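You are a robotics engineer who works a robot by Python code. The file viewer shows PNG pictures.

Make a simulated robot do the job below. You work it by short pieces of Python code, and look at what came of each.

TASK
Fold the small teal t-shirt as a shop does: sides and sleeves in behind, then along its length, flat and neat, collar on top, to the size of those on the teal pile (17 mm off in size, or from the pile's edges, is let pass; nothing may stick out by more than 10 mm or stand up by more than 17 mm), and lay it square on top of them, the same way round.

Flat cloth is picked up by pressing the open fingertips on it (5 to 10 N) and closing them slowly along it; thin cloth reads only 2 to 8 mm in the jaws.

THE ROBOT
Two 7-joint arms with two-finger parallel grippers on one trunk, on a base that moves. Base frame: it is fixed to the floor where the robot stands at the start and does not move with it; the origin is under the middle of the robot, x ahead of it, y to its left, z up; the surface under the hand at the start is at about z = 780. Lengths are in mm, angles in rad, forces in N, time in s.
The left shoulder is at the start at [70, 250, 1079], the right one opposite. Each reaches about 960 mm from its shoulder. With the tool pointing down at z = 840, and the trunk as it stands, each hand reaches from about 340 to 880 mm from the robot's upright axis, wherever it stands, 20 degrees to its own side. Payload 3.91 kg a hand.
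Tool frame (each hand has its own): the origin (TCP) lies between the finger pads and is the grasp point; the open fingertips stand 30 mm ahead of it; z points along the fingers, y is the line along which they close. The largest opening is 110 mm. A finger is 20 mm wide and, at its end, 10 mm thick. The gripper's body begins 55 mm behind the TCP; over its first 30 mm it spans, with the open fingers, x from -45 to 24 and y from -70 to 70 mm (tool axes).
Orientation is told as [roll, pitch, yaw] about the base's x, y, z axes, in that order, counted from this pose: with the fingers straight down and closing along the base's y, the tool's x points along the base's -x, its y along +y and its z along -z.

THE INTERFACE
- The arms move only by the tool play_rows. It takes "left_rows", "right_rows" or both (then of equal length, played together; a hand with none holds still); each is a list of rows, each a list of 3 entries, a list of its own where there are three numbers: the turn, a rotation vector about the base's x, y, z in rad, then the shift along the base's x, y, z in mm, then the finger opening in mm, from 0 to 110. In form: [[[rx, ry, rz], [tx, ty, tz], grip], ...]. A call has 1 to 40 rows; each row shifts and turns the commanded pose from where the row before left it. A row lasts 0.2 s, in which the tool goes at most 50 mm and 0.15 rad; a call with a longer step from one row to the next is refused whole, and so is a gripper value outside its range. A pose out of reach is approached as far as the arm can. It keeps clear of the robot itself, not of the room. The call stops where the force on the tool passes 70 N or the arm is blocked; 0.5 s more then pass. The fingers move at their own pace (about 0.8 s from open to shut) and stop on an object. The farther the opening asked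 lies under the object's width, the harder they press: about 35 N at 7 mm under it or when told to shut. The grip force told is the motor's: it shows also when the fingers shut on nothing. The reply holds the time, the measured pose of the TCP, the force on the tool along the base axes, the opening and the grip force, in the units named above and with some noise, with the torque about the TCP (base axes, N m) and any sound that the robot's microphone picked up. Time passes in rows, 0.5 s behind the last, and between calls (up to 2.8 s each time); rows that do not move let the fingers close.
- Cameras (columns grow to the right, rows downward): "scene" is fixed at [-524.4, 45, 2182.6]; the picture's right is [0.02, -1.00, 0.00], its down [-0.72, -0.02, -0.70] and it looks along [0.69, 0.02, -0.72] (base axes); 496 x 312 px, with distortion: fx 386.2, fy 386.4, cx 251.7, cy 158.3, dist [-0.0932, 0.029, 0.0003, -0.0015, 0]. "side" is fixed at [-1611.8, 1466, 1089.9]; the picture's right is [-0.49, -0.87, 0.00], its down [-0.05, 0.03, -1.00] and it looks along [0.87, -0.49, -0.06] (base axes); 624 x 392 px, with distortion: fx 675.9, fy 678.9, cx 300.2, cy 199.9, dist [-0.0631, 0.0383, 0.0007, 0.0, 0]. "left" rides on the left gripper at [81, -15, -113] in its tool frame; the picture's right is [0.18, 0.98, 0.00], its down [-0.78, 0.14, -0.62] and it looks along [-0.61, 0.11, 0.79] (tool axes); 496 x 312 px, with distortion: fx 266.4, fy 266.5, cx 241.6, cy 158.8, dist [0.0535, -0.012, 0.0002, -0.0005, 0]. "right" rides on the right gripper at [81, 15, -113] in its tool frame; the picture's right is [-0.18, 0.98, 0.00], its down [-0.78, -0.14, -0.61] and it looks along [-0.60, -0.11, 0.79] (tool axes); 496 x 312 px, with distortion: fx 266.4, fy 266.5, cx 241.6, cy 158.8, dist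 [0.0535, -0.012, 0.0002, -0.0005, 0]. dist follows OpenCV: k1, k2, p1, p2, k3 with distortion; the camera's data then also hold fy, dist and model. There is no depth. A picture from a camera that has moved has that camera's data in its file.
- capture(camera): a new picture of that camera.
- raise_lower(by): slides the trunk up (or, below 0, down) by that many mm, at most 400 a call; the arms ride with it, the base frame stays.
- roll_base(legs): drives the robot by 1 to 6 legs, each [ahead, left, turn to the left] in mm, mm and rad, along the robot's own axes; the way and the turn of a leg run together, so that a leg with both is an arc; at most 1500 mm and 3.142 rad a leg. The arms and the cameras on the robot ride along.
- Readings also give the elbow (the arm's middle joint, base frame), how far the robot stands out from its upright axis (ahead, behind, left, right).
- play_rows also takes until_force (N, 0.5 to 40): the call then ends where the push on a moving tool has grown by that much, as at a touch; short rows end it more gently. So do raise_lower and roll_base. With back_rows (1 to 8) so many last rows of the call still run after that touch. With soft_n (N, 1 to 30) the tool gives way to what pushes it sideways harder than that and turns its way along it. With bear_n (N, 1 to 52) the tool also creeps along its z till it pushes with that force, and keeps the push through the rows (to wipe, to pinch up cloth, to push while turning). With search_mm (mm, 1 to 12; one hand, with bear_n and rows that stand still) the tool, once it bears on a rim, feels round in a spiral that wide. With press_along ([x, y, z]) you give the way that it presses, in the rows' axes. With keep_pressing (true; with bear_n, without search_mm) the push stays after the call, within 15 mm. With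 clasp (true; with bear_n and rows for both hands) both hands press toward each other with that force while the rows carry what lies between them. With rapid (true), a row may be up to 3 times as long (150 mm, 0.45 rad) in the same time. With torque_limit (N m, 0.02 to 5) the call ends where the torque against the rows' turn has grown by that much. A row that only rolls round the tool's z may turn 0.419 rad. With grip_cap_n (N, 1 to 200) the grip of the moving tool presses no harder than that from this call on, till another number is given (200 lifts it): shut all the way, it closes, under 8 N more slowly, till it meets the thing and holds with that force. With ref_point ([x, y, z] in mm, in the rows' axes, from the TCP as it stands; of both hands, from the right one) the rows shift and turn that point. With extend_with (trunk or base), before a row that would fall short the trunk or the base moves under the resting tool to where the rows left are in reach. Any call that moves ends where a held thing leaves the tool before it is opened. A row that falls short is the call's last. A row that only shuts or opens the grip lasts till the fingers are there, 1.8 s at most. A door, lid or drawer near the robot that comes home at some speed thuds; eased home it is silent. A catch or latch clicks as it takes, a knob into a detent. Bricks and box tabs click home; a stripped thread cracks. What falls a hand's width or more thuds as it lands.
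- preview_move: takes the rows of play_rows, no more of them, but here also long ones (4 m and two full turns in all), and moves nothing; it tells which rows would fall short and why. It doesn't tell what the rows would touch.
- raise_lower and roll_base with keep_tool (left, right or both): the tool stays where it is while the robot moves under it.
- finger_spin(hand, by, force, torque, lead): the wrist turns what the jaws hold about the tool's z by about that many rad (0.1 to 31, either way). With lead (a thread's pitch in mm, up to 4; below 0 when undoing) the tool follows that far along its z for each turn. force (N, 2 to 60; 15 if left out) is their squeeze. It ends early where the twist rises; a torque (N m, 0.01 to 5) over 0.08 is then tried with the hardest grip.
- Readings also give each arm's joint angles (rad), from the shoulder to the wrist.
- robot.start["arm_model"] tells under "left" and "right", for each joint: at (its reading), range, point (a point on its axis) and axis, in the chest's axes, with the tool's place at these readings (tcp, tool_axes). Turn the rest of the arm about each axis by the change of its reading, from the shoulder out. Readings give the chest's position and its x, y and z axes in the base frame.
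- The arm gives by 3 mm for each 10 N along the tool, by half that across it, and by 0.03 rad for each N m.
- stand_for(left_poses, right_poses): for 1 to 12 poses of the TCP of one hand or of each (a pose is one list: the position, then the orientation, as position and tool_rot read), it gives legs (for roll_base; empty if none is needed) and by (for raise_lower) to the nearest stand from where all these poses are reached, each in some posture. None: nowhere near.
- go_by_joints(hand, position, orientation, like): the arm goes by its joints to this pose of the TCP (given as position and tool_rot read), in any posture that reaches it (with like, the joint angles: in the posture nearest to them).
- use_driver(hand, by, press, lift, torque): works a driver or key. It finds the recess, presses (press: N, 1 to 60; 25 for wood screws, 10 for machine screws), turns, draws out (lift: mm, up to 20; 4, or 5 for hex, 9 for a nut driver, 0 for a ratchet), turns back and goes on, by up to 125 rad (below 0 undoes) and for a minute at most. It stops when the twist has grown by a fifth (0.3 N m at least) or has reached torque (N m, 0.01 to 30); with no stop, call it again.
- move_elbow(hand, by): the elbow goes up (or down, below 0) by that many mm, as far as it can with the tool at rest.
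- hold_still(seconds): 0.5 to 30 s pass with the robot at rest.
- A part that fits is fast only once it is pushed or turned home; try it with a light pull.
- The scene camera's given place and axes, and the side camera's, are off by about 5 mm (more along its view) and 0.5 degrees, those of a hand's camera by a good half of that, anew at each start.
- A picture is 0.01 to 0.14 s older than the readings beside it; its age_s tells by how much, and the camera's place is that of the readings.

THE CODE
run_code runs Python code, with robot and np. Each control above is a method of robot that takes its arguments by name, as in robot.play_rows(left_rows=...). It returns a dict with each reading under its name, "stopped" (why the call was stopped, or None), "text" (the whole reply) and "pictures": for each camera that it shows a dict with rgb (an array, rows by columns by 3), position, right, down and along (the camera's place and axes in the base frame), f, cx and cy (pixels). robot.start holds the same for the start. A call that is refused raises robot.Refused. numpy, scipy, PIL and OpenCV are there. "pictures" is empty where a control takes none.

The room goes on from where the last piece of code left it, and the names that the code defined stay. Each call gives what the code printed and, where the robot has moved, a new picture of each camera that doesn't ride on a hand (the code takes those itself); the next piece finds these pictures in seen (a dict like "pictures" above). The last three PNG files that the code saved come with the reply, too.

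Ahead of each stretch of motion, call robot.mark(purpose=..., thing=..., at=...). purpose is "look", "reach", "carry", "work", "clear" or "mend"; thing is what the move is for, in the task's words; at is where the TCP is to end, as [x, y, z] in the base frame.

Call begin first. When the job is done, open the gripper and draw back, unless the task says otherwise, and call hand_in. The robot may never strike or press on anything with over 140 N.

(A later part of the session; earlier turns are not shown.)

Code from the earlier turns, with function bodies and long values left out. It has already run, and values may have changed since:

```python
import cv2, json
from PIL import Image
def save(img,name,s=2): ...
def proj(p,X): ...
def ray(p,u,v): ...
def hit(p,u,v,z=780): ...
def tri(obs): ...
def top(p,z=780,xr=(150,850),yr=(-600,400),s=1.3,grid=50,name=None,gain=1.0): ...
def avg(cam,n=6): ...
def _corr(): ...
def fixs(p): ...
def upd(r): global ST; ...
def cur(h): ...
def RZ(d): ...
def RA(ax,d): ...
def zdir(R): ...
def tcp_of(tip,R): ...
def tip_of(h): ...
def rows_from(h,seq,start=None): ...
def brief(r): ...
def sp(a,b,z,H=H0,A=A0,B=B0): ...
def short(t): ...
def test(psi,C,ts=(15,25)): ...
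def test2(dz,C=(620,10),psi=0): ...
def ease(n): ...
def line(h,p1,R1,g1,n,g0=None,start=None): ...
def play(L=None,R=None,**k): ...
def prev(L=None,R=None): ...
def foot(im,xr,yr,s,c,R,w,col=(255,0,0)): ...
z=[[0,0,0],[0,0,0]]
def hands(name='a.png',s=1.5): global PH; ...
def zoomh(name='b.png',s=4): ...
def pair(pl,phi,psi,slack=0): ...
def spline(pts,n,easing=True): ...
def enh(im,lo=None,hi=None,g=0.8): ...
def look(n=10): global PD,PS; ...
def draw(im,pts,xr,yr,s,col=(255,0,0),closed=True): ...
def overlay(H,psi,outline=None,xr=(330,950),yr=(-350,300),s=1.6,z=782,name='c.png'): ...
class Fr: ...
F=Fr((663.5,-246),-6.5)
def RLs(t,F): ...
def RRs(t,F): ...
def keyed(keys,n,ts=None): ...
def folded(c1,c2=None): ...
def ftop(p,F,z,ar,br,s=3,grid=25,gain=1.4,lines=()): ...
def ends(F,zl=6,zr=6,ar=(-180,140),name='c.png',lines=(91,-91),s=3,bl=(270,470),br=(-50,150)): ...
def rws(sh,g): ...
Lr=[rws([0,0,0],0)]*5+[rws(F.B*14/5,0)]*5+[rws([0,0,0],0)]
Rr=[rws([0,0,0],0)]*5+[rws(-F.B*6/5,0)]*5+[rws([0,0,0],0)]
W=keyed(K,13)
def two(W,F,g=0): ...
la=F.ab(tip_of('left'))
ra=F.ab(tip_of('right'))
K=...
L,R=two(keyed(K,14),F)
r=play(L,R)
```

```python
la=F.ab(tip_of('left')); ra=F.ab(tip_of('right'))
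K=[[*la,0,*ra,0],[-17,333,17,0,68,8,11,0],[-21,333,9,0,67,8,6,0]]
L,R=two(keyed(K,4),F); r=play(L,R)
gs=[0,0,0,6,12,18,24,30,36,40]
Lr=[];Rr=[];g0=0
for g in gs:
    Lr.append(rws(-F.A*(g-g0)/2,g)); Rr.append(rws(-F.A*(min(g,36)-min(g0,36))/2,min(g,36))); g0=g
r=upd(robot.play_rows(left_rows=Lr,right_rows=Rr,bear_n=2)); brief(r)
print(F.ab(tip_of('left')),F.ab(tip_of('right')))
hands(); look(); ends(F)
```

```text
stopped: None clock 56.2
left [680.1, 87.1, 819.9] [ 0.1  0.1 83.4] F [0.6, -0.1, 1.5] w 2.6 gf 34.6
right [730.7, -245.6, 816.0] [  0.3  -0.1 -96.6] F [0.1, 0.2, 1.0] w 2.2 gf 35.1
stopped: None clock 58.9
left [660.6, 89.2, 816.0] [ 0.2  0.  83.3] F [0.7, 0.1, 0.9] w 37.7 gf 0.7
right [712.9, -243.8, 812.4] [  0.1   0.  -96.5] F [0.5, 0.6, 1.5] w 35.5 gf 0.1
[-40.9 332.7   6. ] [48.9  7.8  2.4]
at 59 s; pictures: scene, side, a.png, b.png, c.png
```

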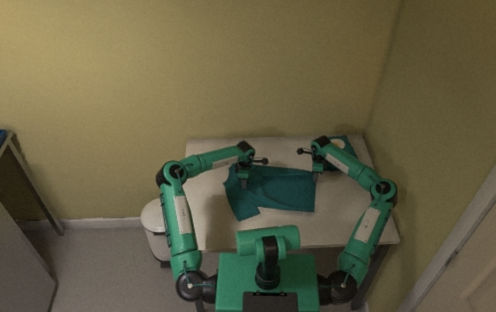

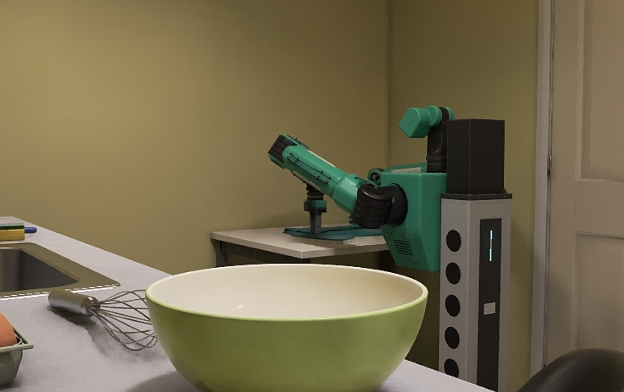

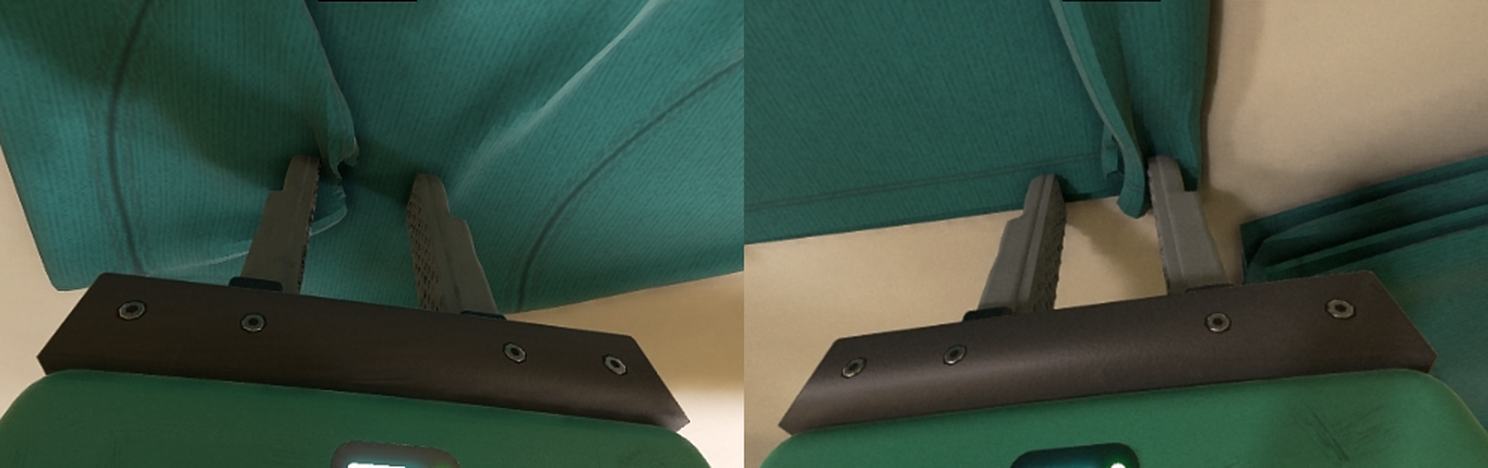

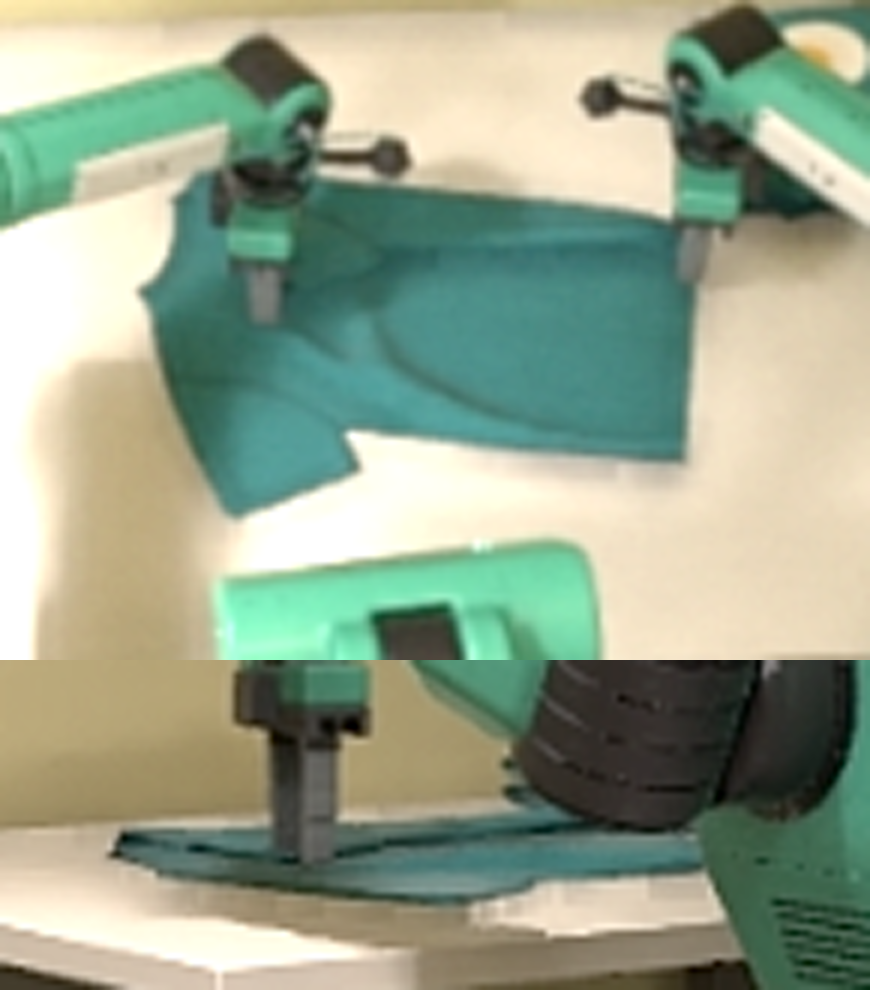

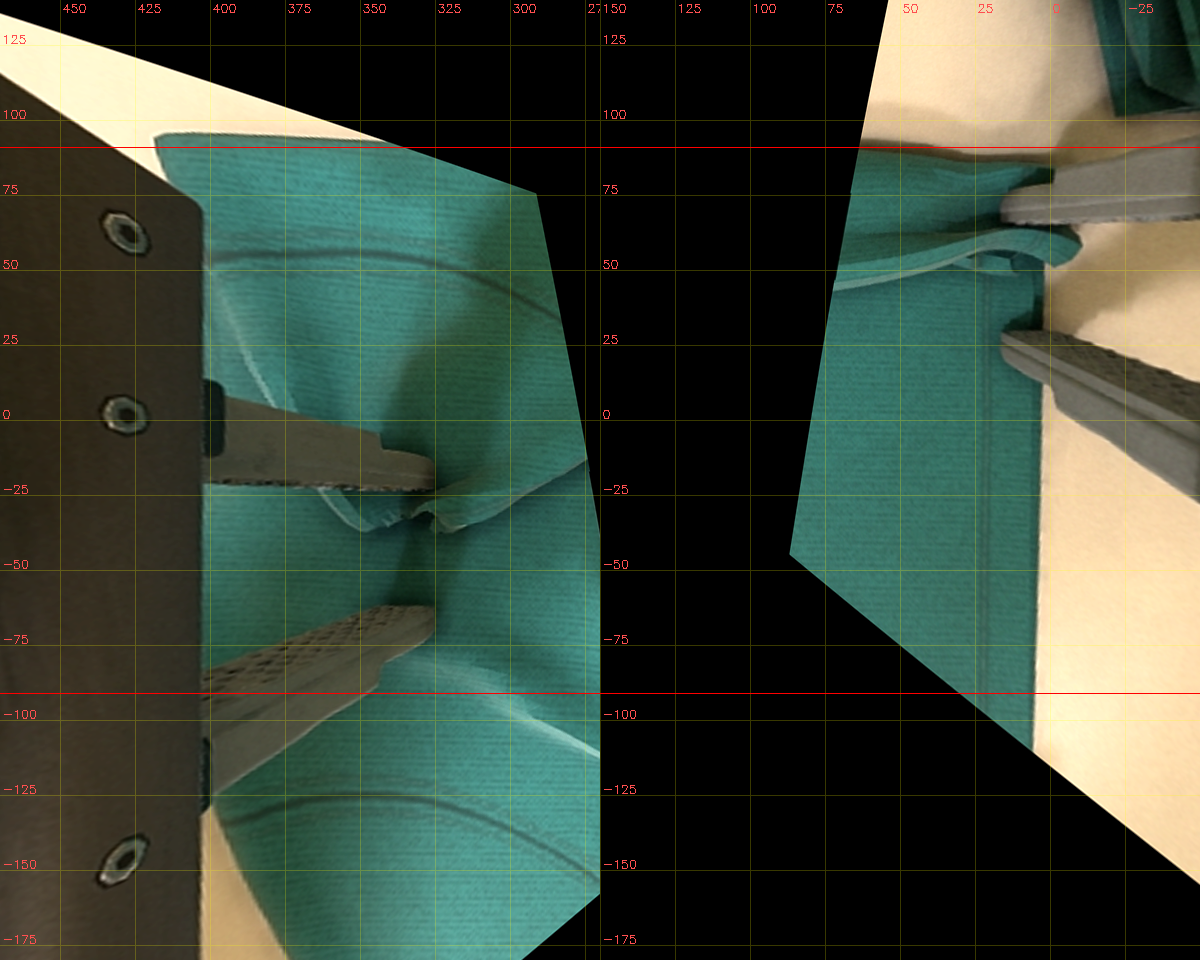

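```python
robot.mark(purpose='work',thing='small teal t-shirt (stroke the hem pinch flat)',at=np.round(F.p(26,10,34)).tolist())
la=F.ab(tip_of('left')); ra=F.ab(tip_of('right'))
K=[[*la,0,*ra,0],[-41,333,14,0,46,9,8,0],[-48,333,32,0,34,10,8,0],[-62,333,52,0,27,10,4.5,0],[-80,333,68,0,26,10,4,0]]
W=keyed(K,7); L,R=two(W,F,36); L=[(p,S,38) for p,S,g in L]
r=play(L,R)
robot.mark(purpose='reach',thing='small teal t-shirt (near sleeve and hem corner)',at=np.round(F.p(-228,322,32)).tolist())
la=F.ab(tip_of('left')); ra=F.ab(tip_of('right'))
K=[[*la,0,*ra,0],[-125,330,95,0,18,12,45,0],[-180,326,105,0,-55,16,95,0],[-215,322,95,0,-125,20,95,0]]
L,R=two(keyed(K,9),F,28)
L=[(p,S,38 if i<2 else 28) for i,(p,S,g) in enumerate(L)]; R=[(p,S,36 if i<2 else 28) for i,(p,S,g) in enumerate(R)]
if prev(L,R): r=play(L,R)
hands(); look(); ends(F,zl=2,zr=2,ar=(-290,110),s=2.5,lines=(91,-91),bl=(240,470),br=(-50,180))
```

```text
stopped: None clock 60.7
left [621.0, 94.0, 878.0] [-0.3 -0.1 83.3] F [0.1, 0.2, -0.1] w 37.7 gf 0.0
right [690.3, -238.7, 814.3] [  0.1   0.  -96.5] F [0.8, 0.0, 0.6] w 35.5 gf 0.3
every row is in reach
stopped: None clock 62.9
left [486.3, 98.0, 905.1] [ 0.2 -0.2 83.8] F [0.4, -0.2, 0.2] w 27.8 gf 0.0
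right [540.8, -211.6, 905.0] [  0.1   0.  -96.5] F [0.4, 0.1, 0.0] w 27.8 gf 0.0
at 63 s; pictures: scene, side, a.png, b.png, c.png
```

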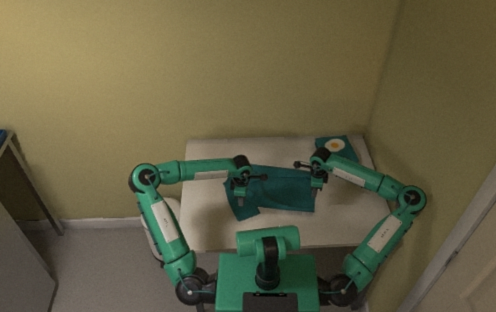

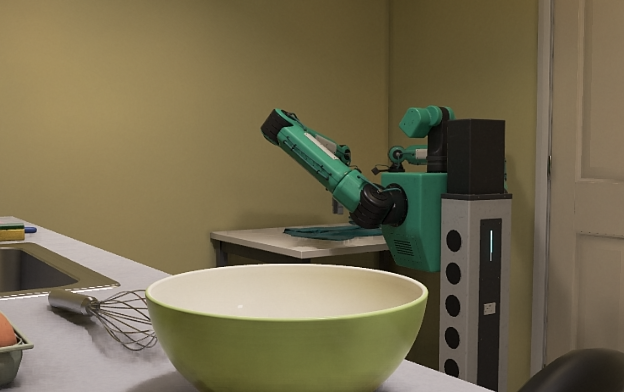

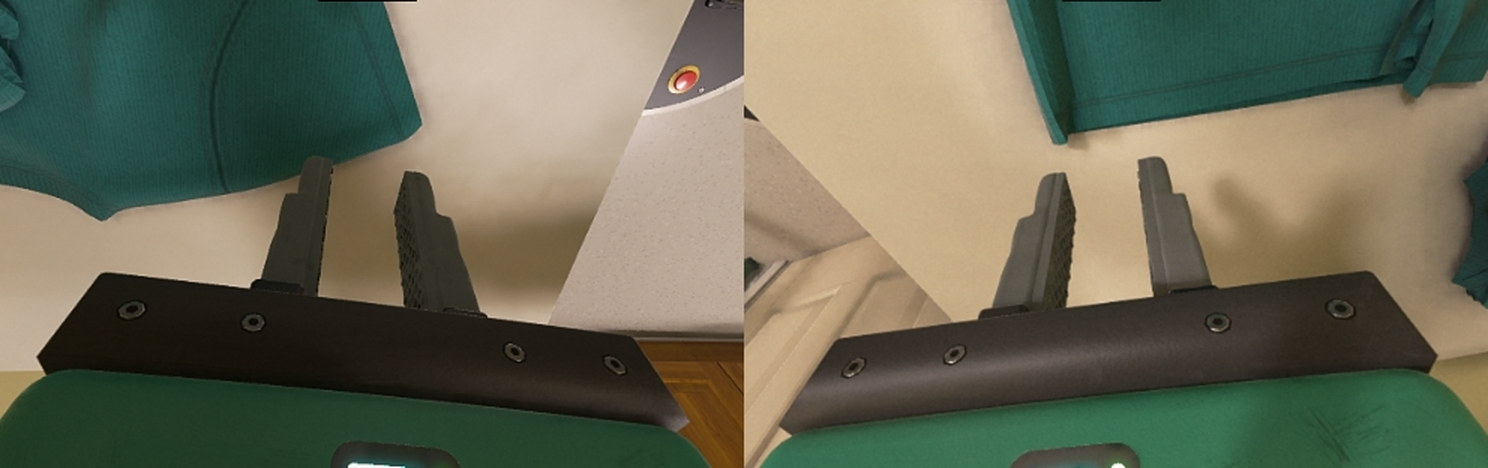

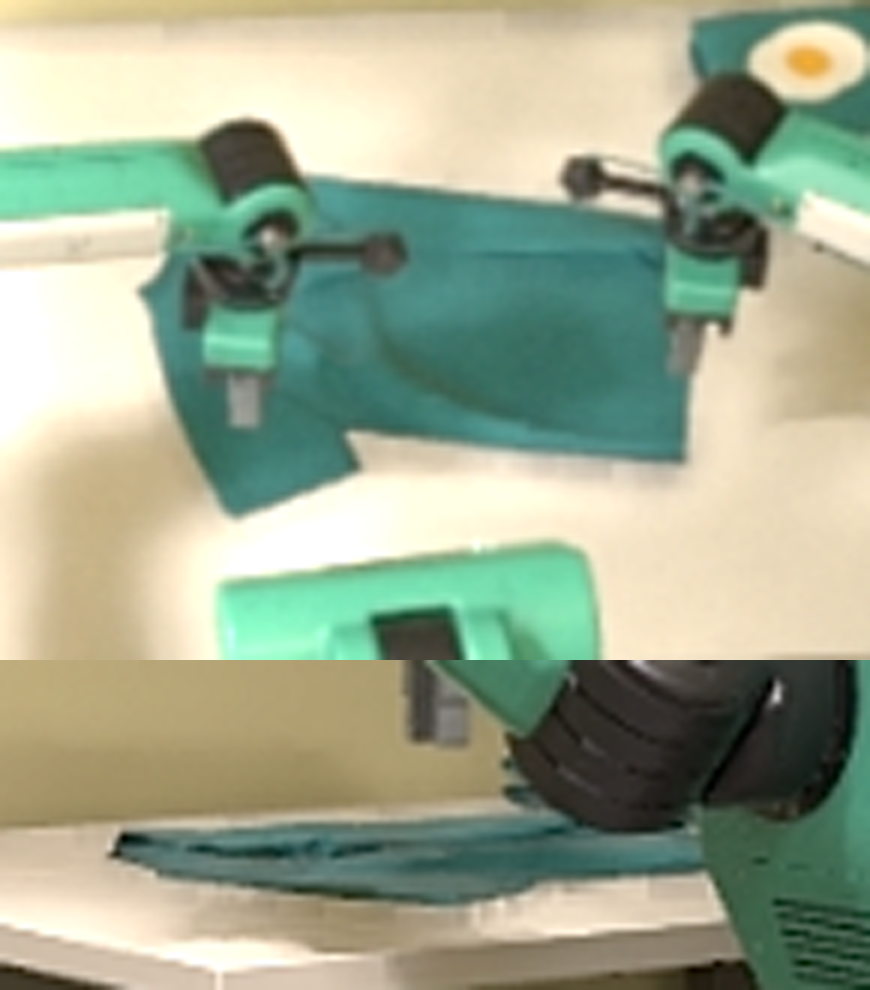

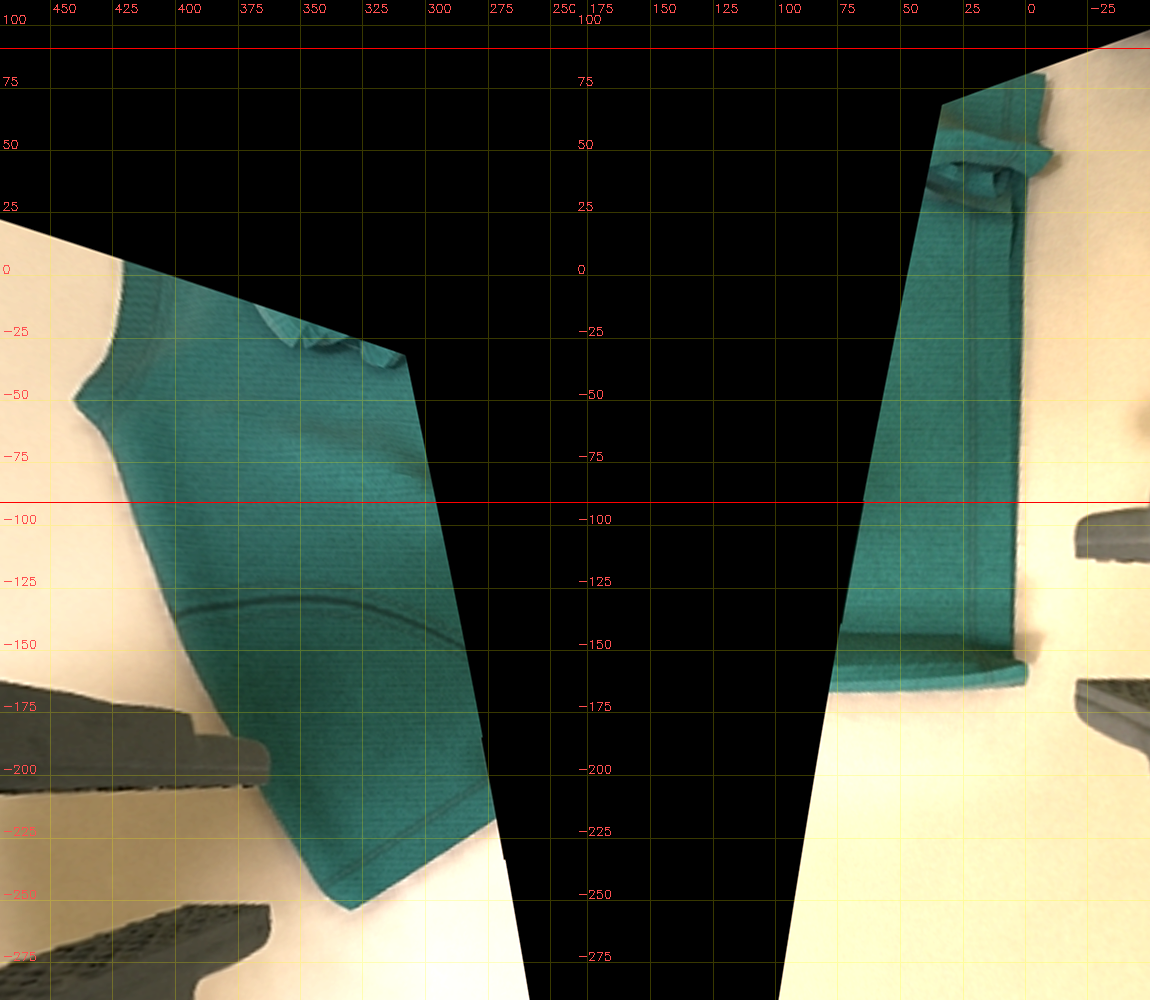

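```python
pr=avg('right',8); pl=avg('left',8)
a=cv2.resize(enh(pr['rgb'][0:120,160:280],hi=190),None,fx=6,fy=6,interpolation=cv2.INTER_CUBIC)
b=cv2.resize(enh(pr['rgb'][0:120,376:496],hi=190),None,fx=6,fy=6,interpolation=cv2.INTER_CUBIC)
Image.fromarray(np.hstack([a,b])).save('a.png')
save(enh(pl['rgb'][0:170,0:300],hi=190),'b.png',4)
print(F.ab(tip_of('left')),F.ab(tip_of('right')),F.ab(pr['position']))
```

```text
[-215.1  321.8   95.1] [-125.7   20.3   95. ] [-111.4  100.2  237.8]
at 63 s; pictures: a.png, b.png
```

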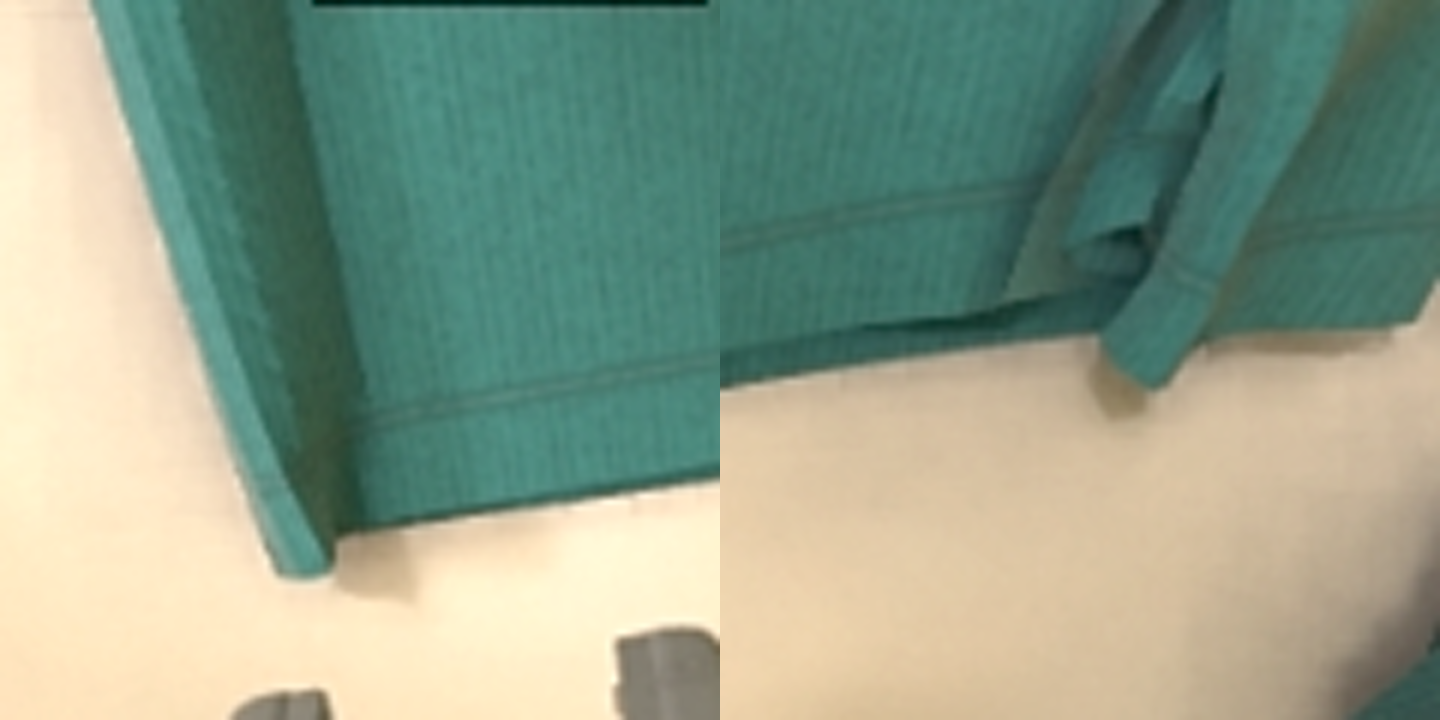

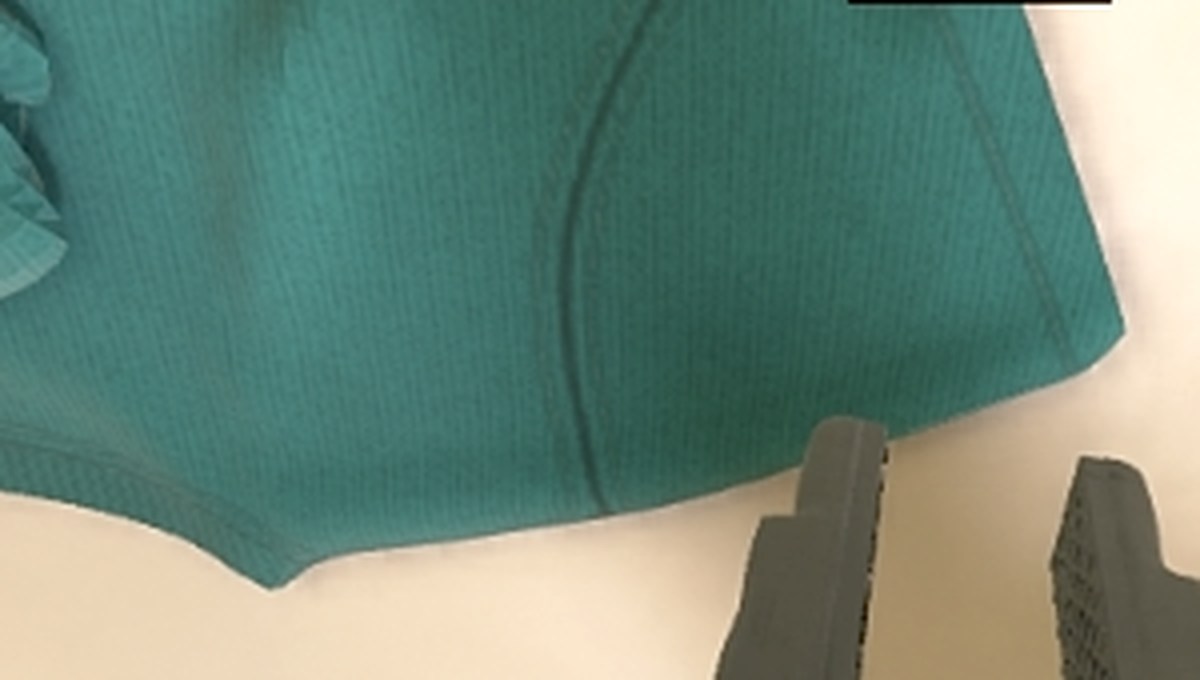

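```python
la=F.ab(tip_of('left')); ra=F.ab(tip_of('right'))
K=[[*la,0,*ra,0],[-222,324,45,0,-152,19,48,0],[-224,325,7,0,-157,18,5,0]]
L,R=two(keyed(K,6),F,28); R=[(p,S,31) for p,S,g in R]
r=play(L,R)
r=upd(robot.play_rows(left_rows=[z+[28]]*5,right_rows=[z+[31]]*5,bear_n=6)); brief(r)
print(F.ab(tip_of('left')),F.ab(tip_of('right')))
hands(); zoomh()
```

```text
stopped: None clock 64.6
left [478.0, 102.1, 817.1] [ 0.   0.1 83.4] F [-0.3, 0.0, 0.3] w 27.8 gf 0.0
right [509.9, -211.6, 814.5] [ -0.1   0.  -96.5] F [0.0, 0.0, 0.0] w 30.7 gf 0.0
stopped: None clock 65.8
left [477.9, 102.0, 811.3] [ 0.   0.1 83.4] F [-1.2, 0.8, 5.9] w 27.8 gf 0.4
right [509.2, -210.7, 809.0] [  0.3   0.  -96.5] F [0.8, -0.2, 6.0] w 30.7 gf 0.4
[-223.8  324.7    1.3] [-157.2   17.6   -1. ]
at 66 s; pictures: scene, side, a.png, b.png
```

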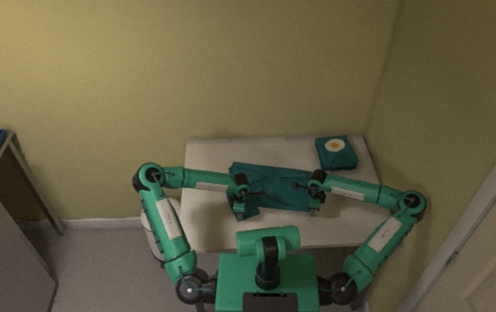

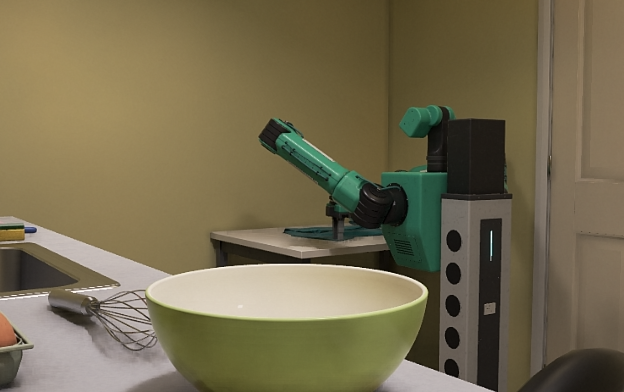

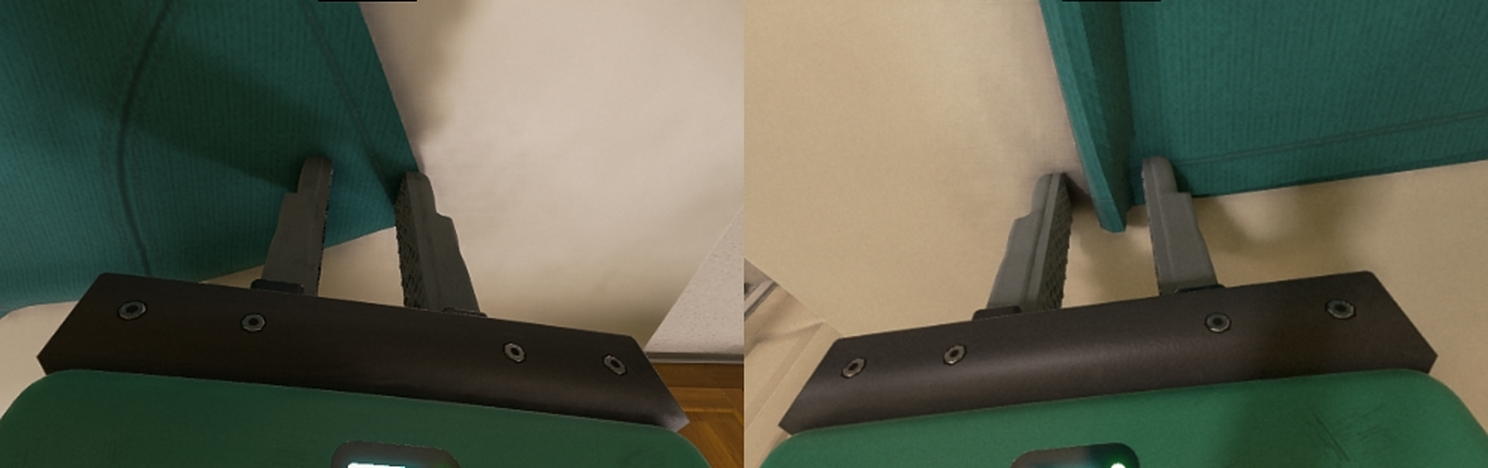

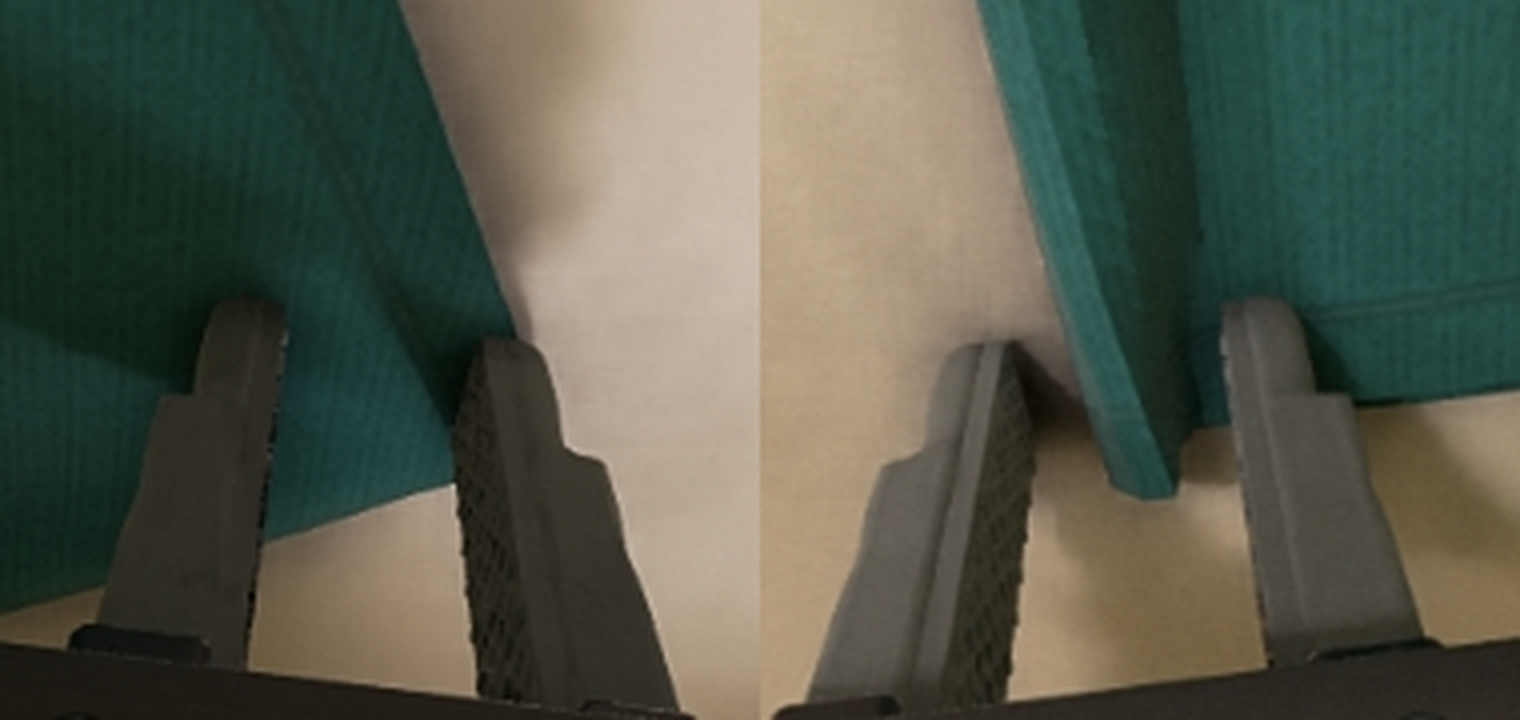

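```python
def closing(g_start,dirv,final=2.5,n_pre=1):
    gs=list(np.linspace(g_start,12,6)[1:]); out=[rws([0,0,0],g_start)]*n_pre; g0=g_start
    for g in gs: out.append(rws(dirv*(g0-g)/2,float(g))); g0=g
    out+= [rws(dirv*(g0-final)/4,0),rws(dirv*(g0-final)/4,0),rws([0,0,0],0)]
    return out
r=upd(robot.play_rows(left_rows=closing(28,F.A),right_rows=closing(31,F.A),bear_n=6)); brief(r)
la=F.ab(tip_of('left')); ra=F.ab(tip_of('right')); print(la,ra)
hands(); zoomh('c.png')
if r['stopped'] is None and 1.5<r['left_width']<9 and 0.8<r['right_width']<9:
    robot.mark(purpose='work',thing='small teal t-shirt (fold the near side and sleeve in behind)',at=np.round(F.p(29,328,40)).tolist())
    K=[[*la,0,*ra,0],[-195,326,38,0,-139,17,14,0],[-150,327,76,0,-122,17,31,0],[-100,328,98,0,-100,17,42,0]]
    L,R=two(keyed(K,9),F); r=play(L,R)
    hands(); look()
```

```text
stopped: None clock 67.9
left [489.3, 100.6, 811.2] [-0.1  0.1 83.3] F [-2.8, 0.2, 6.9] w 0.7 gf 1.1
right [523.0, -212.3, 809.0] [ -0.1  -0.1 -96.5] F [-2.3, 0.0, 6.0] w 3.0 gf 5.2
[-212.3  324.6    1.2] [-143.5   17.5   -1. ]
at 68 s; pictures: scene, side, a.png, c.png
```

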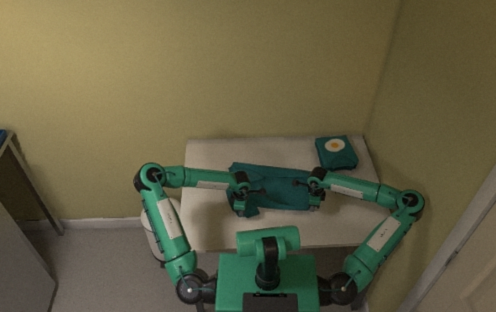

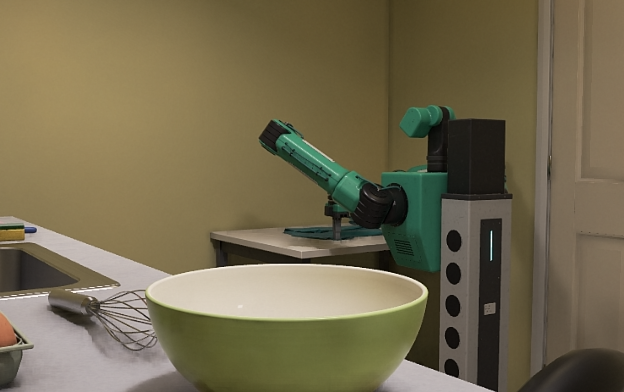

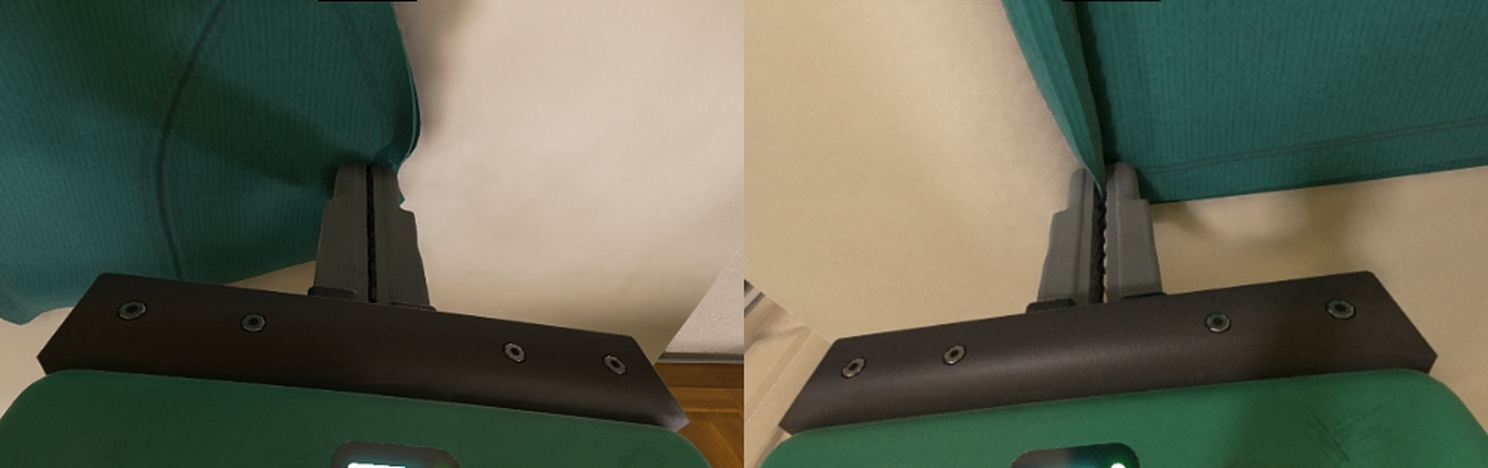

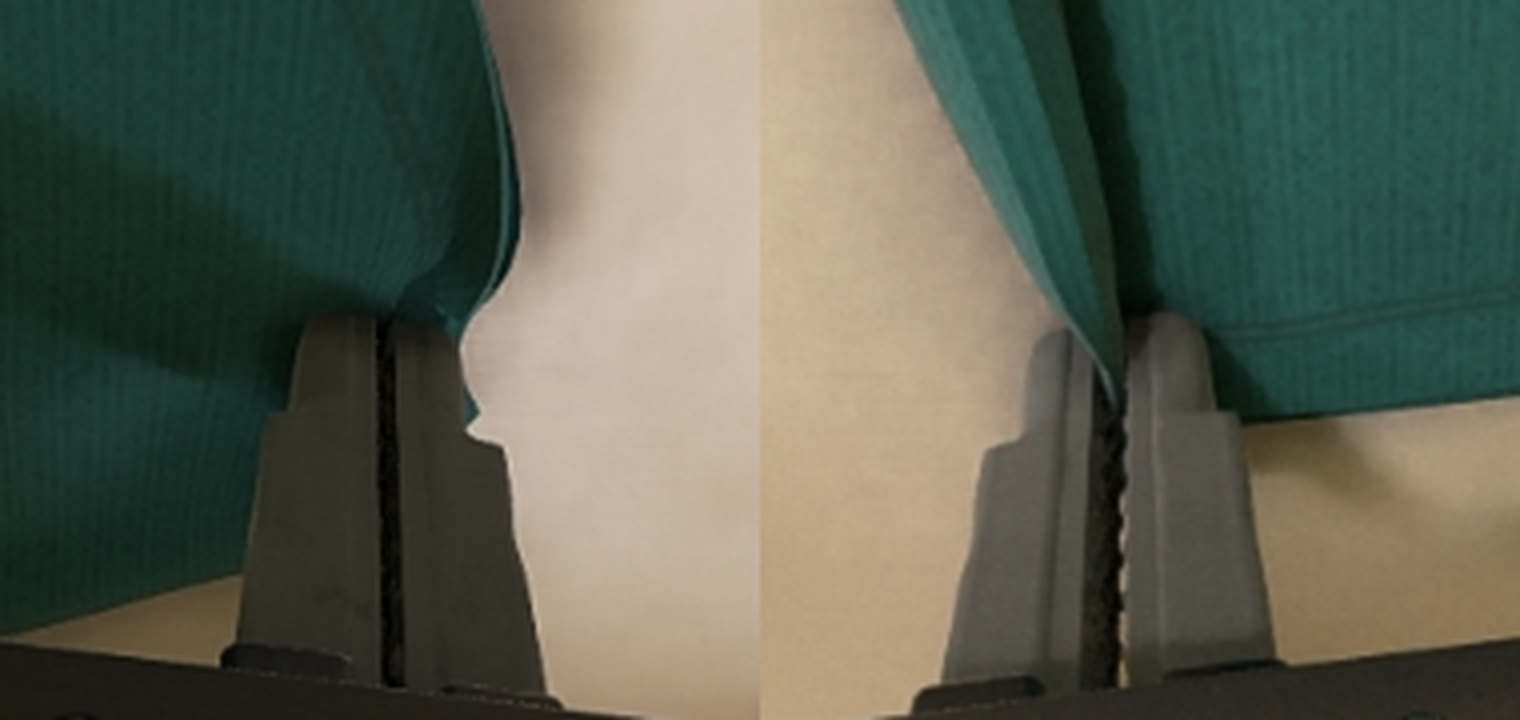

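```python
r=robot.capture(camera='left'); print(r['text'][:600])
pl=avg('left',6)
save(enh(pl['rgb'][40:200,170:330],hi=150),'a.png',6)
```

```text
taken
at 68 s; pictures: a.png
```

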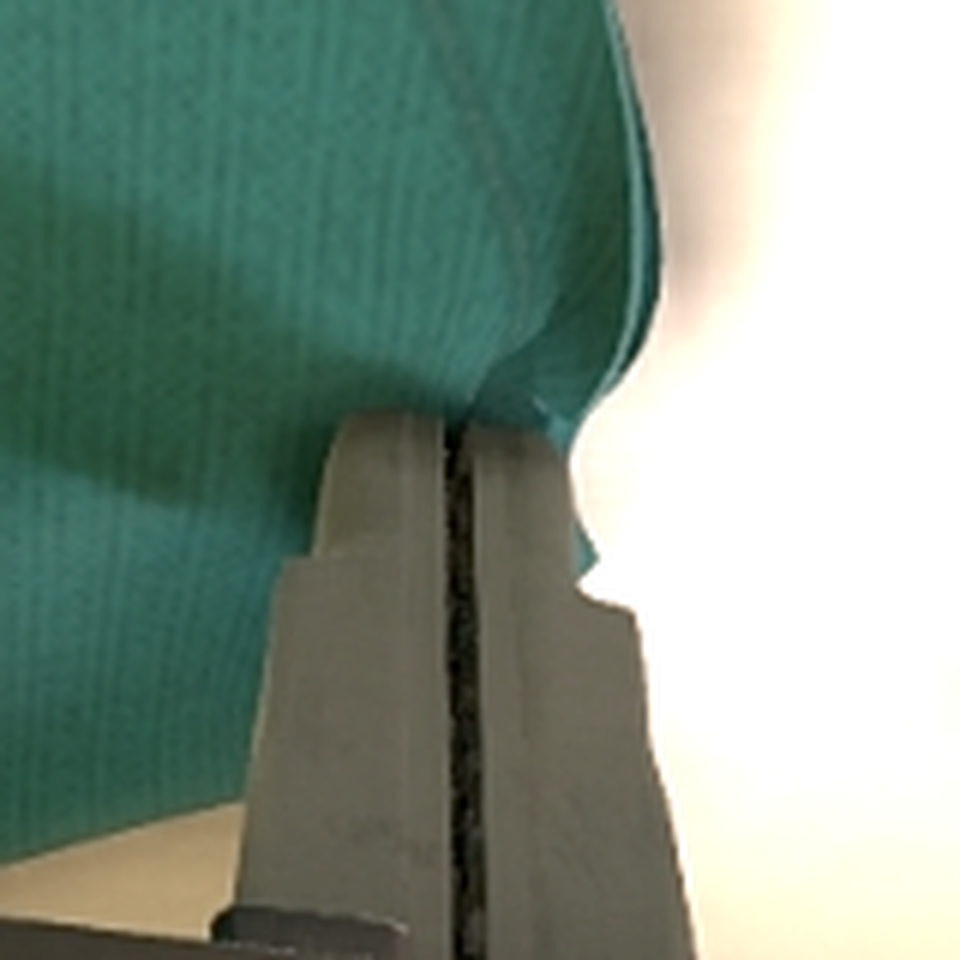

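```python
r=upd(robot.hold_still(seconds=0.5)); brief(r)
if r['left_width']<1.2:
    robot.mark(purpose='mend',thing='small teal t-shirt (grip the near sleeve again)',at=np.round(F.p(-219,323,31)).tolist())
    Lr=[rws(-F.A*3.5,g) for g in (7,14,21,28)]+[rws([0,0,4],28),rws(F.A*3+[0,0,4],34),rws(F.A*3-F.B*2,40),rws([0,0,-4],40)]
    r=upd(robot.play_rows(left_rows=Lr)); brief(r)
    r=upd(robot.play_rows(left_rows=[z+[40]]*5,bear_n=7)); brief(r)
    print(F.ab(tip_of('left')))
hands(); zoomh()
```

```text
stopped: None clock 68.5
left [489.3, 100.6, 811.2] [-0.1  0.1 83.3] F [-3.1, 0.4, 6.8] w 0.7 gf 1.8
right [523.0, -212.3, 809.0] [ -0.1  -0.1 -96.5] F [-2.4, 0.1, 5.9] w 3.0 gf 5.1
stopped: None clock 70.4
left [482.7, 99.6, 813.4] [-0.1  0.1 83.3] F [0.1, 0.0, 0.3] w 40.0 gf 0.1
right [523.4, -212.2, 809.0] [ -0.1  -0.1 -96.5] F [-2.4, -0.3, 6.2] w 3.0 gf 4.8
stopped: None clock 71.7
left [482.5, 99.5, 811.2] [ 0.1  0.1 83.3] F [0.8, 1.1, 6.5] w 40.0 gf 0.0
right [523.3, -212.3, 808.9] [ -0.1  -0.1 -96.5] F [-2.2, -0.3, 6.8] w 3.0 gf 4.9
[-219.   322.8    1.2]
at 72 s; pictures: scene, side, a.png, b.png
```

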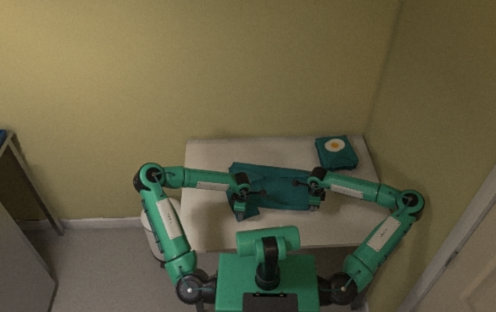

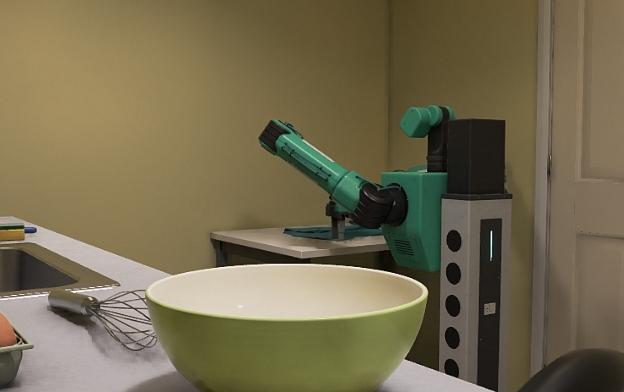

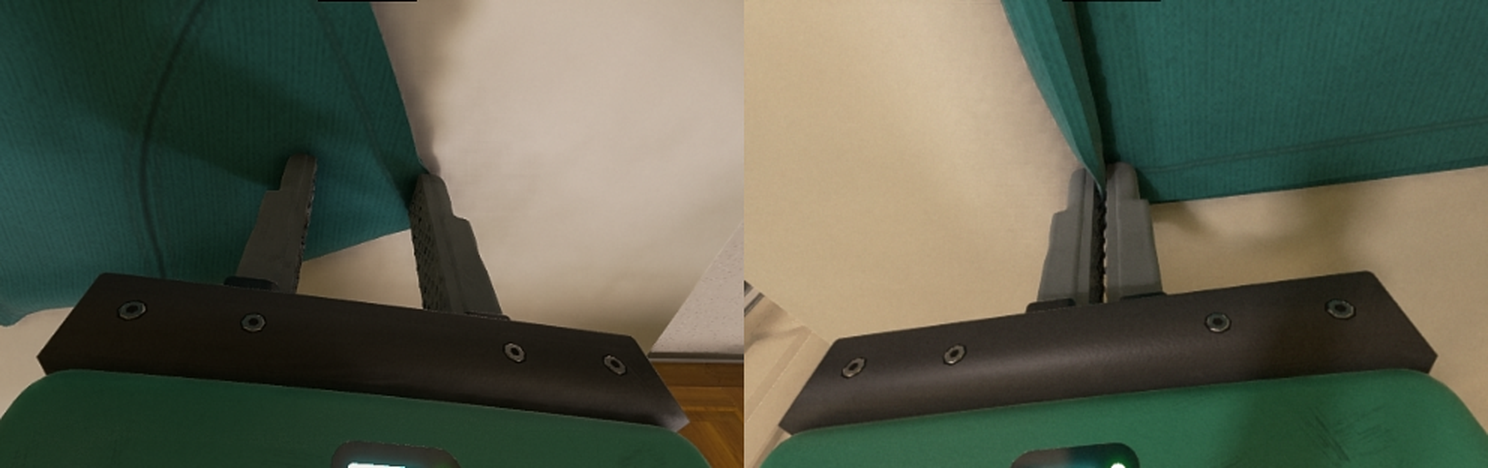

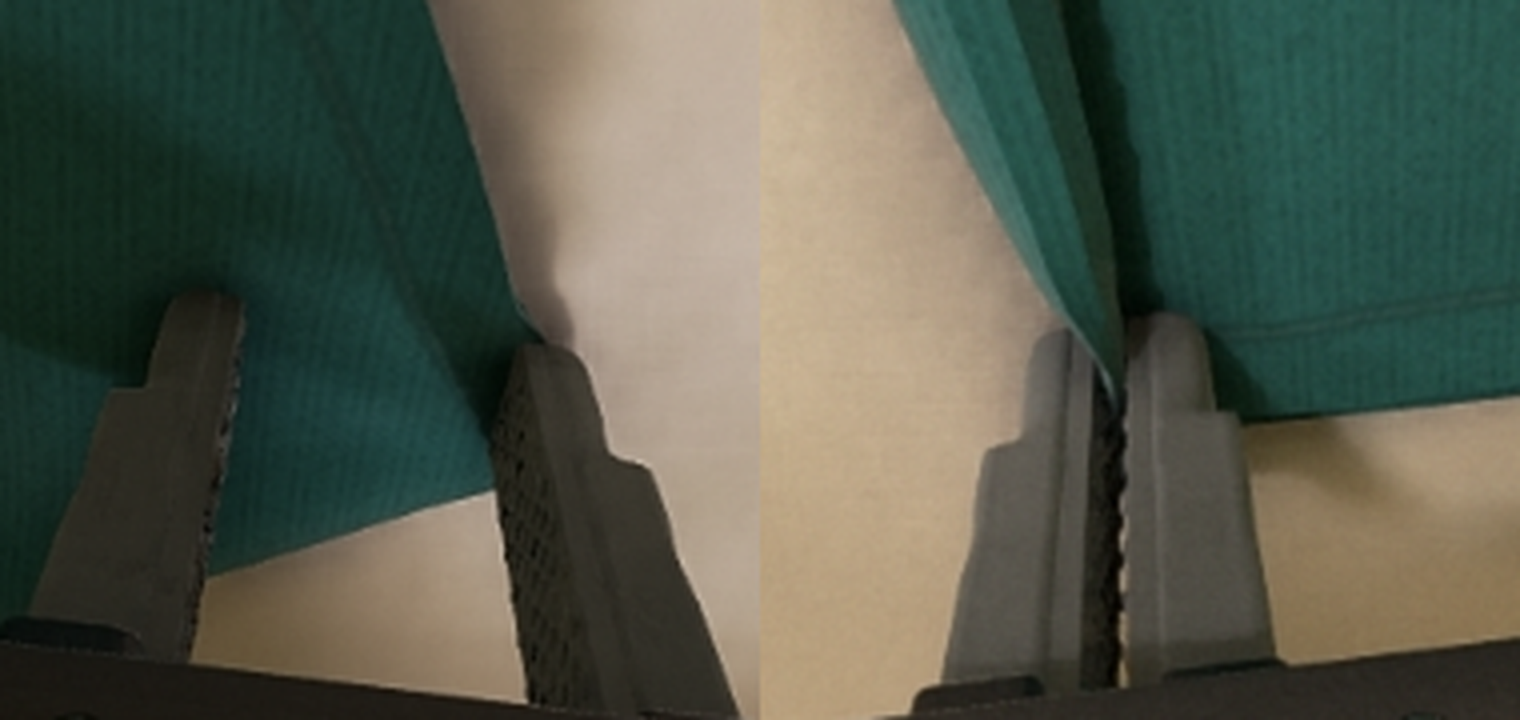

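```python
gs=[40,36,32,28,24,20,16,12]
Lr=[rws(F.A*(1.4 if i else 0),g) for i,g in enumerate(gs)]+[rws(F.A*1.5,0),rws(F.A*1.5,0),rws([0,0,0],0)]
r=upd(robot.play_rows(left_rows=Lr,bear_n=7)); brief(r)
print(F.ab(tip_of('left')))
hands(); zoomh()
```

```text
stopped: None clock 74.1
left [494.0, 97.6, 811.3] [ 0.  -0.1 83.3] F [-3.1, 0.9, 7.2] w 2.6 gf 5.6
right [523.3, -212.3, 809.0] [ -0.1  -0.1 -96.5] F [-1.8, 0.0, 5.7] w 3.0 gf 5.5
[-207.3  322.3    1.3]
at 74 s; pictures: scene, side, a.png, b.png
```

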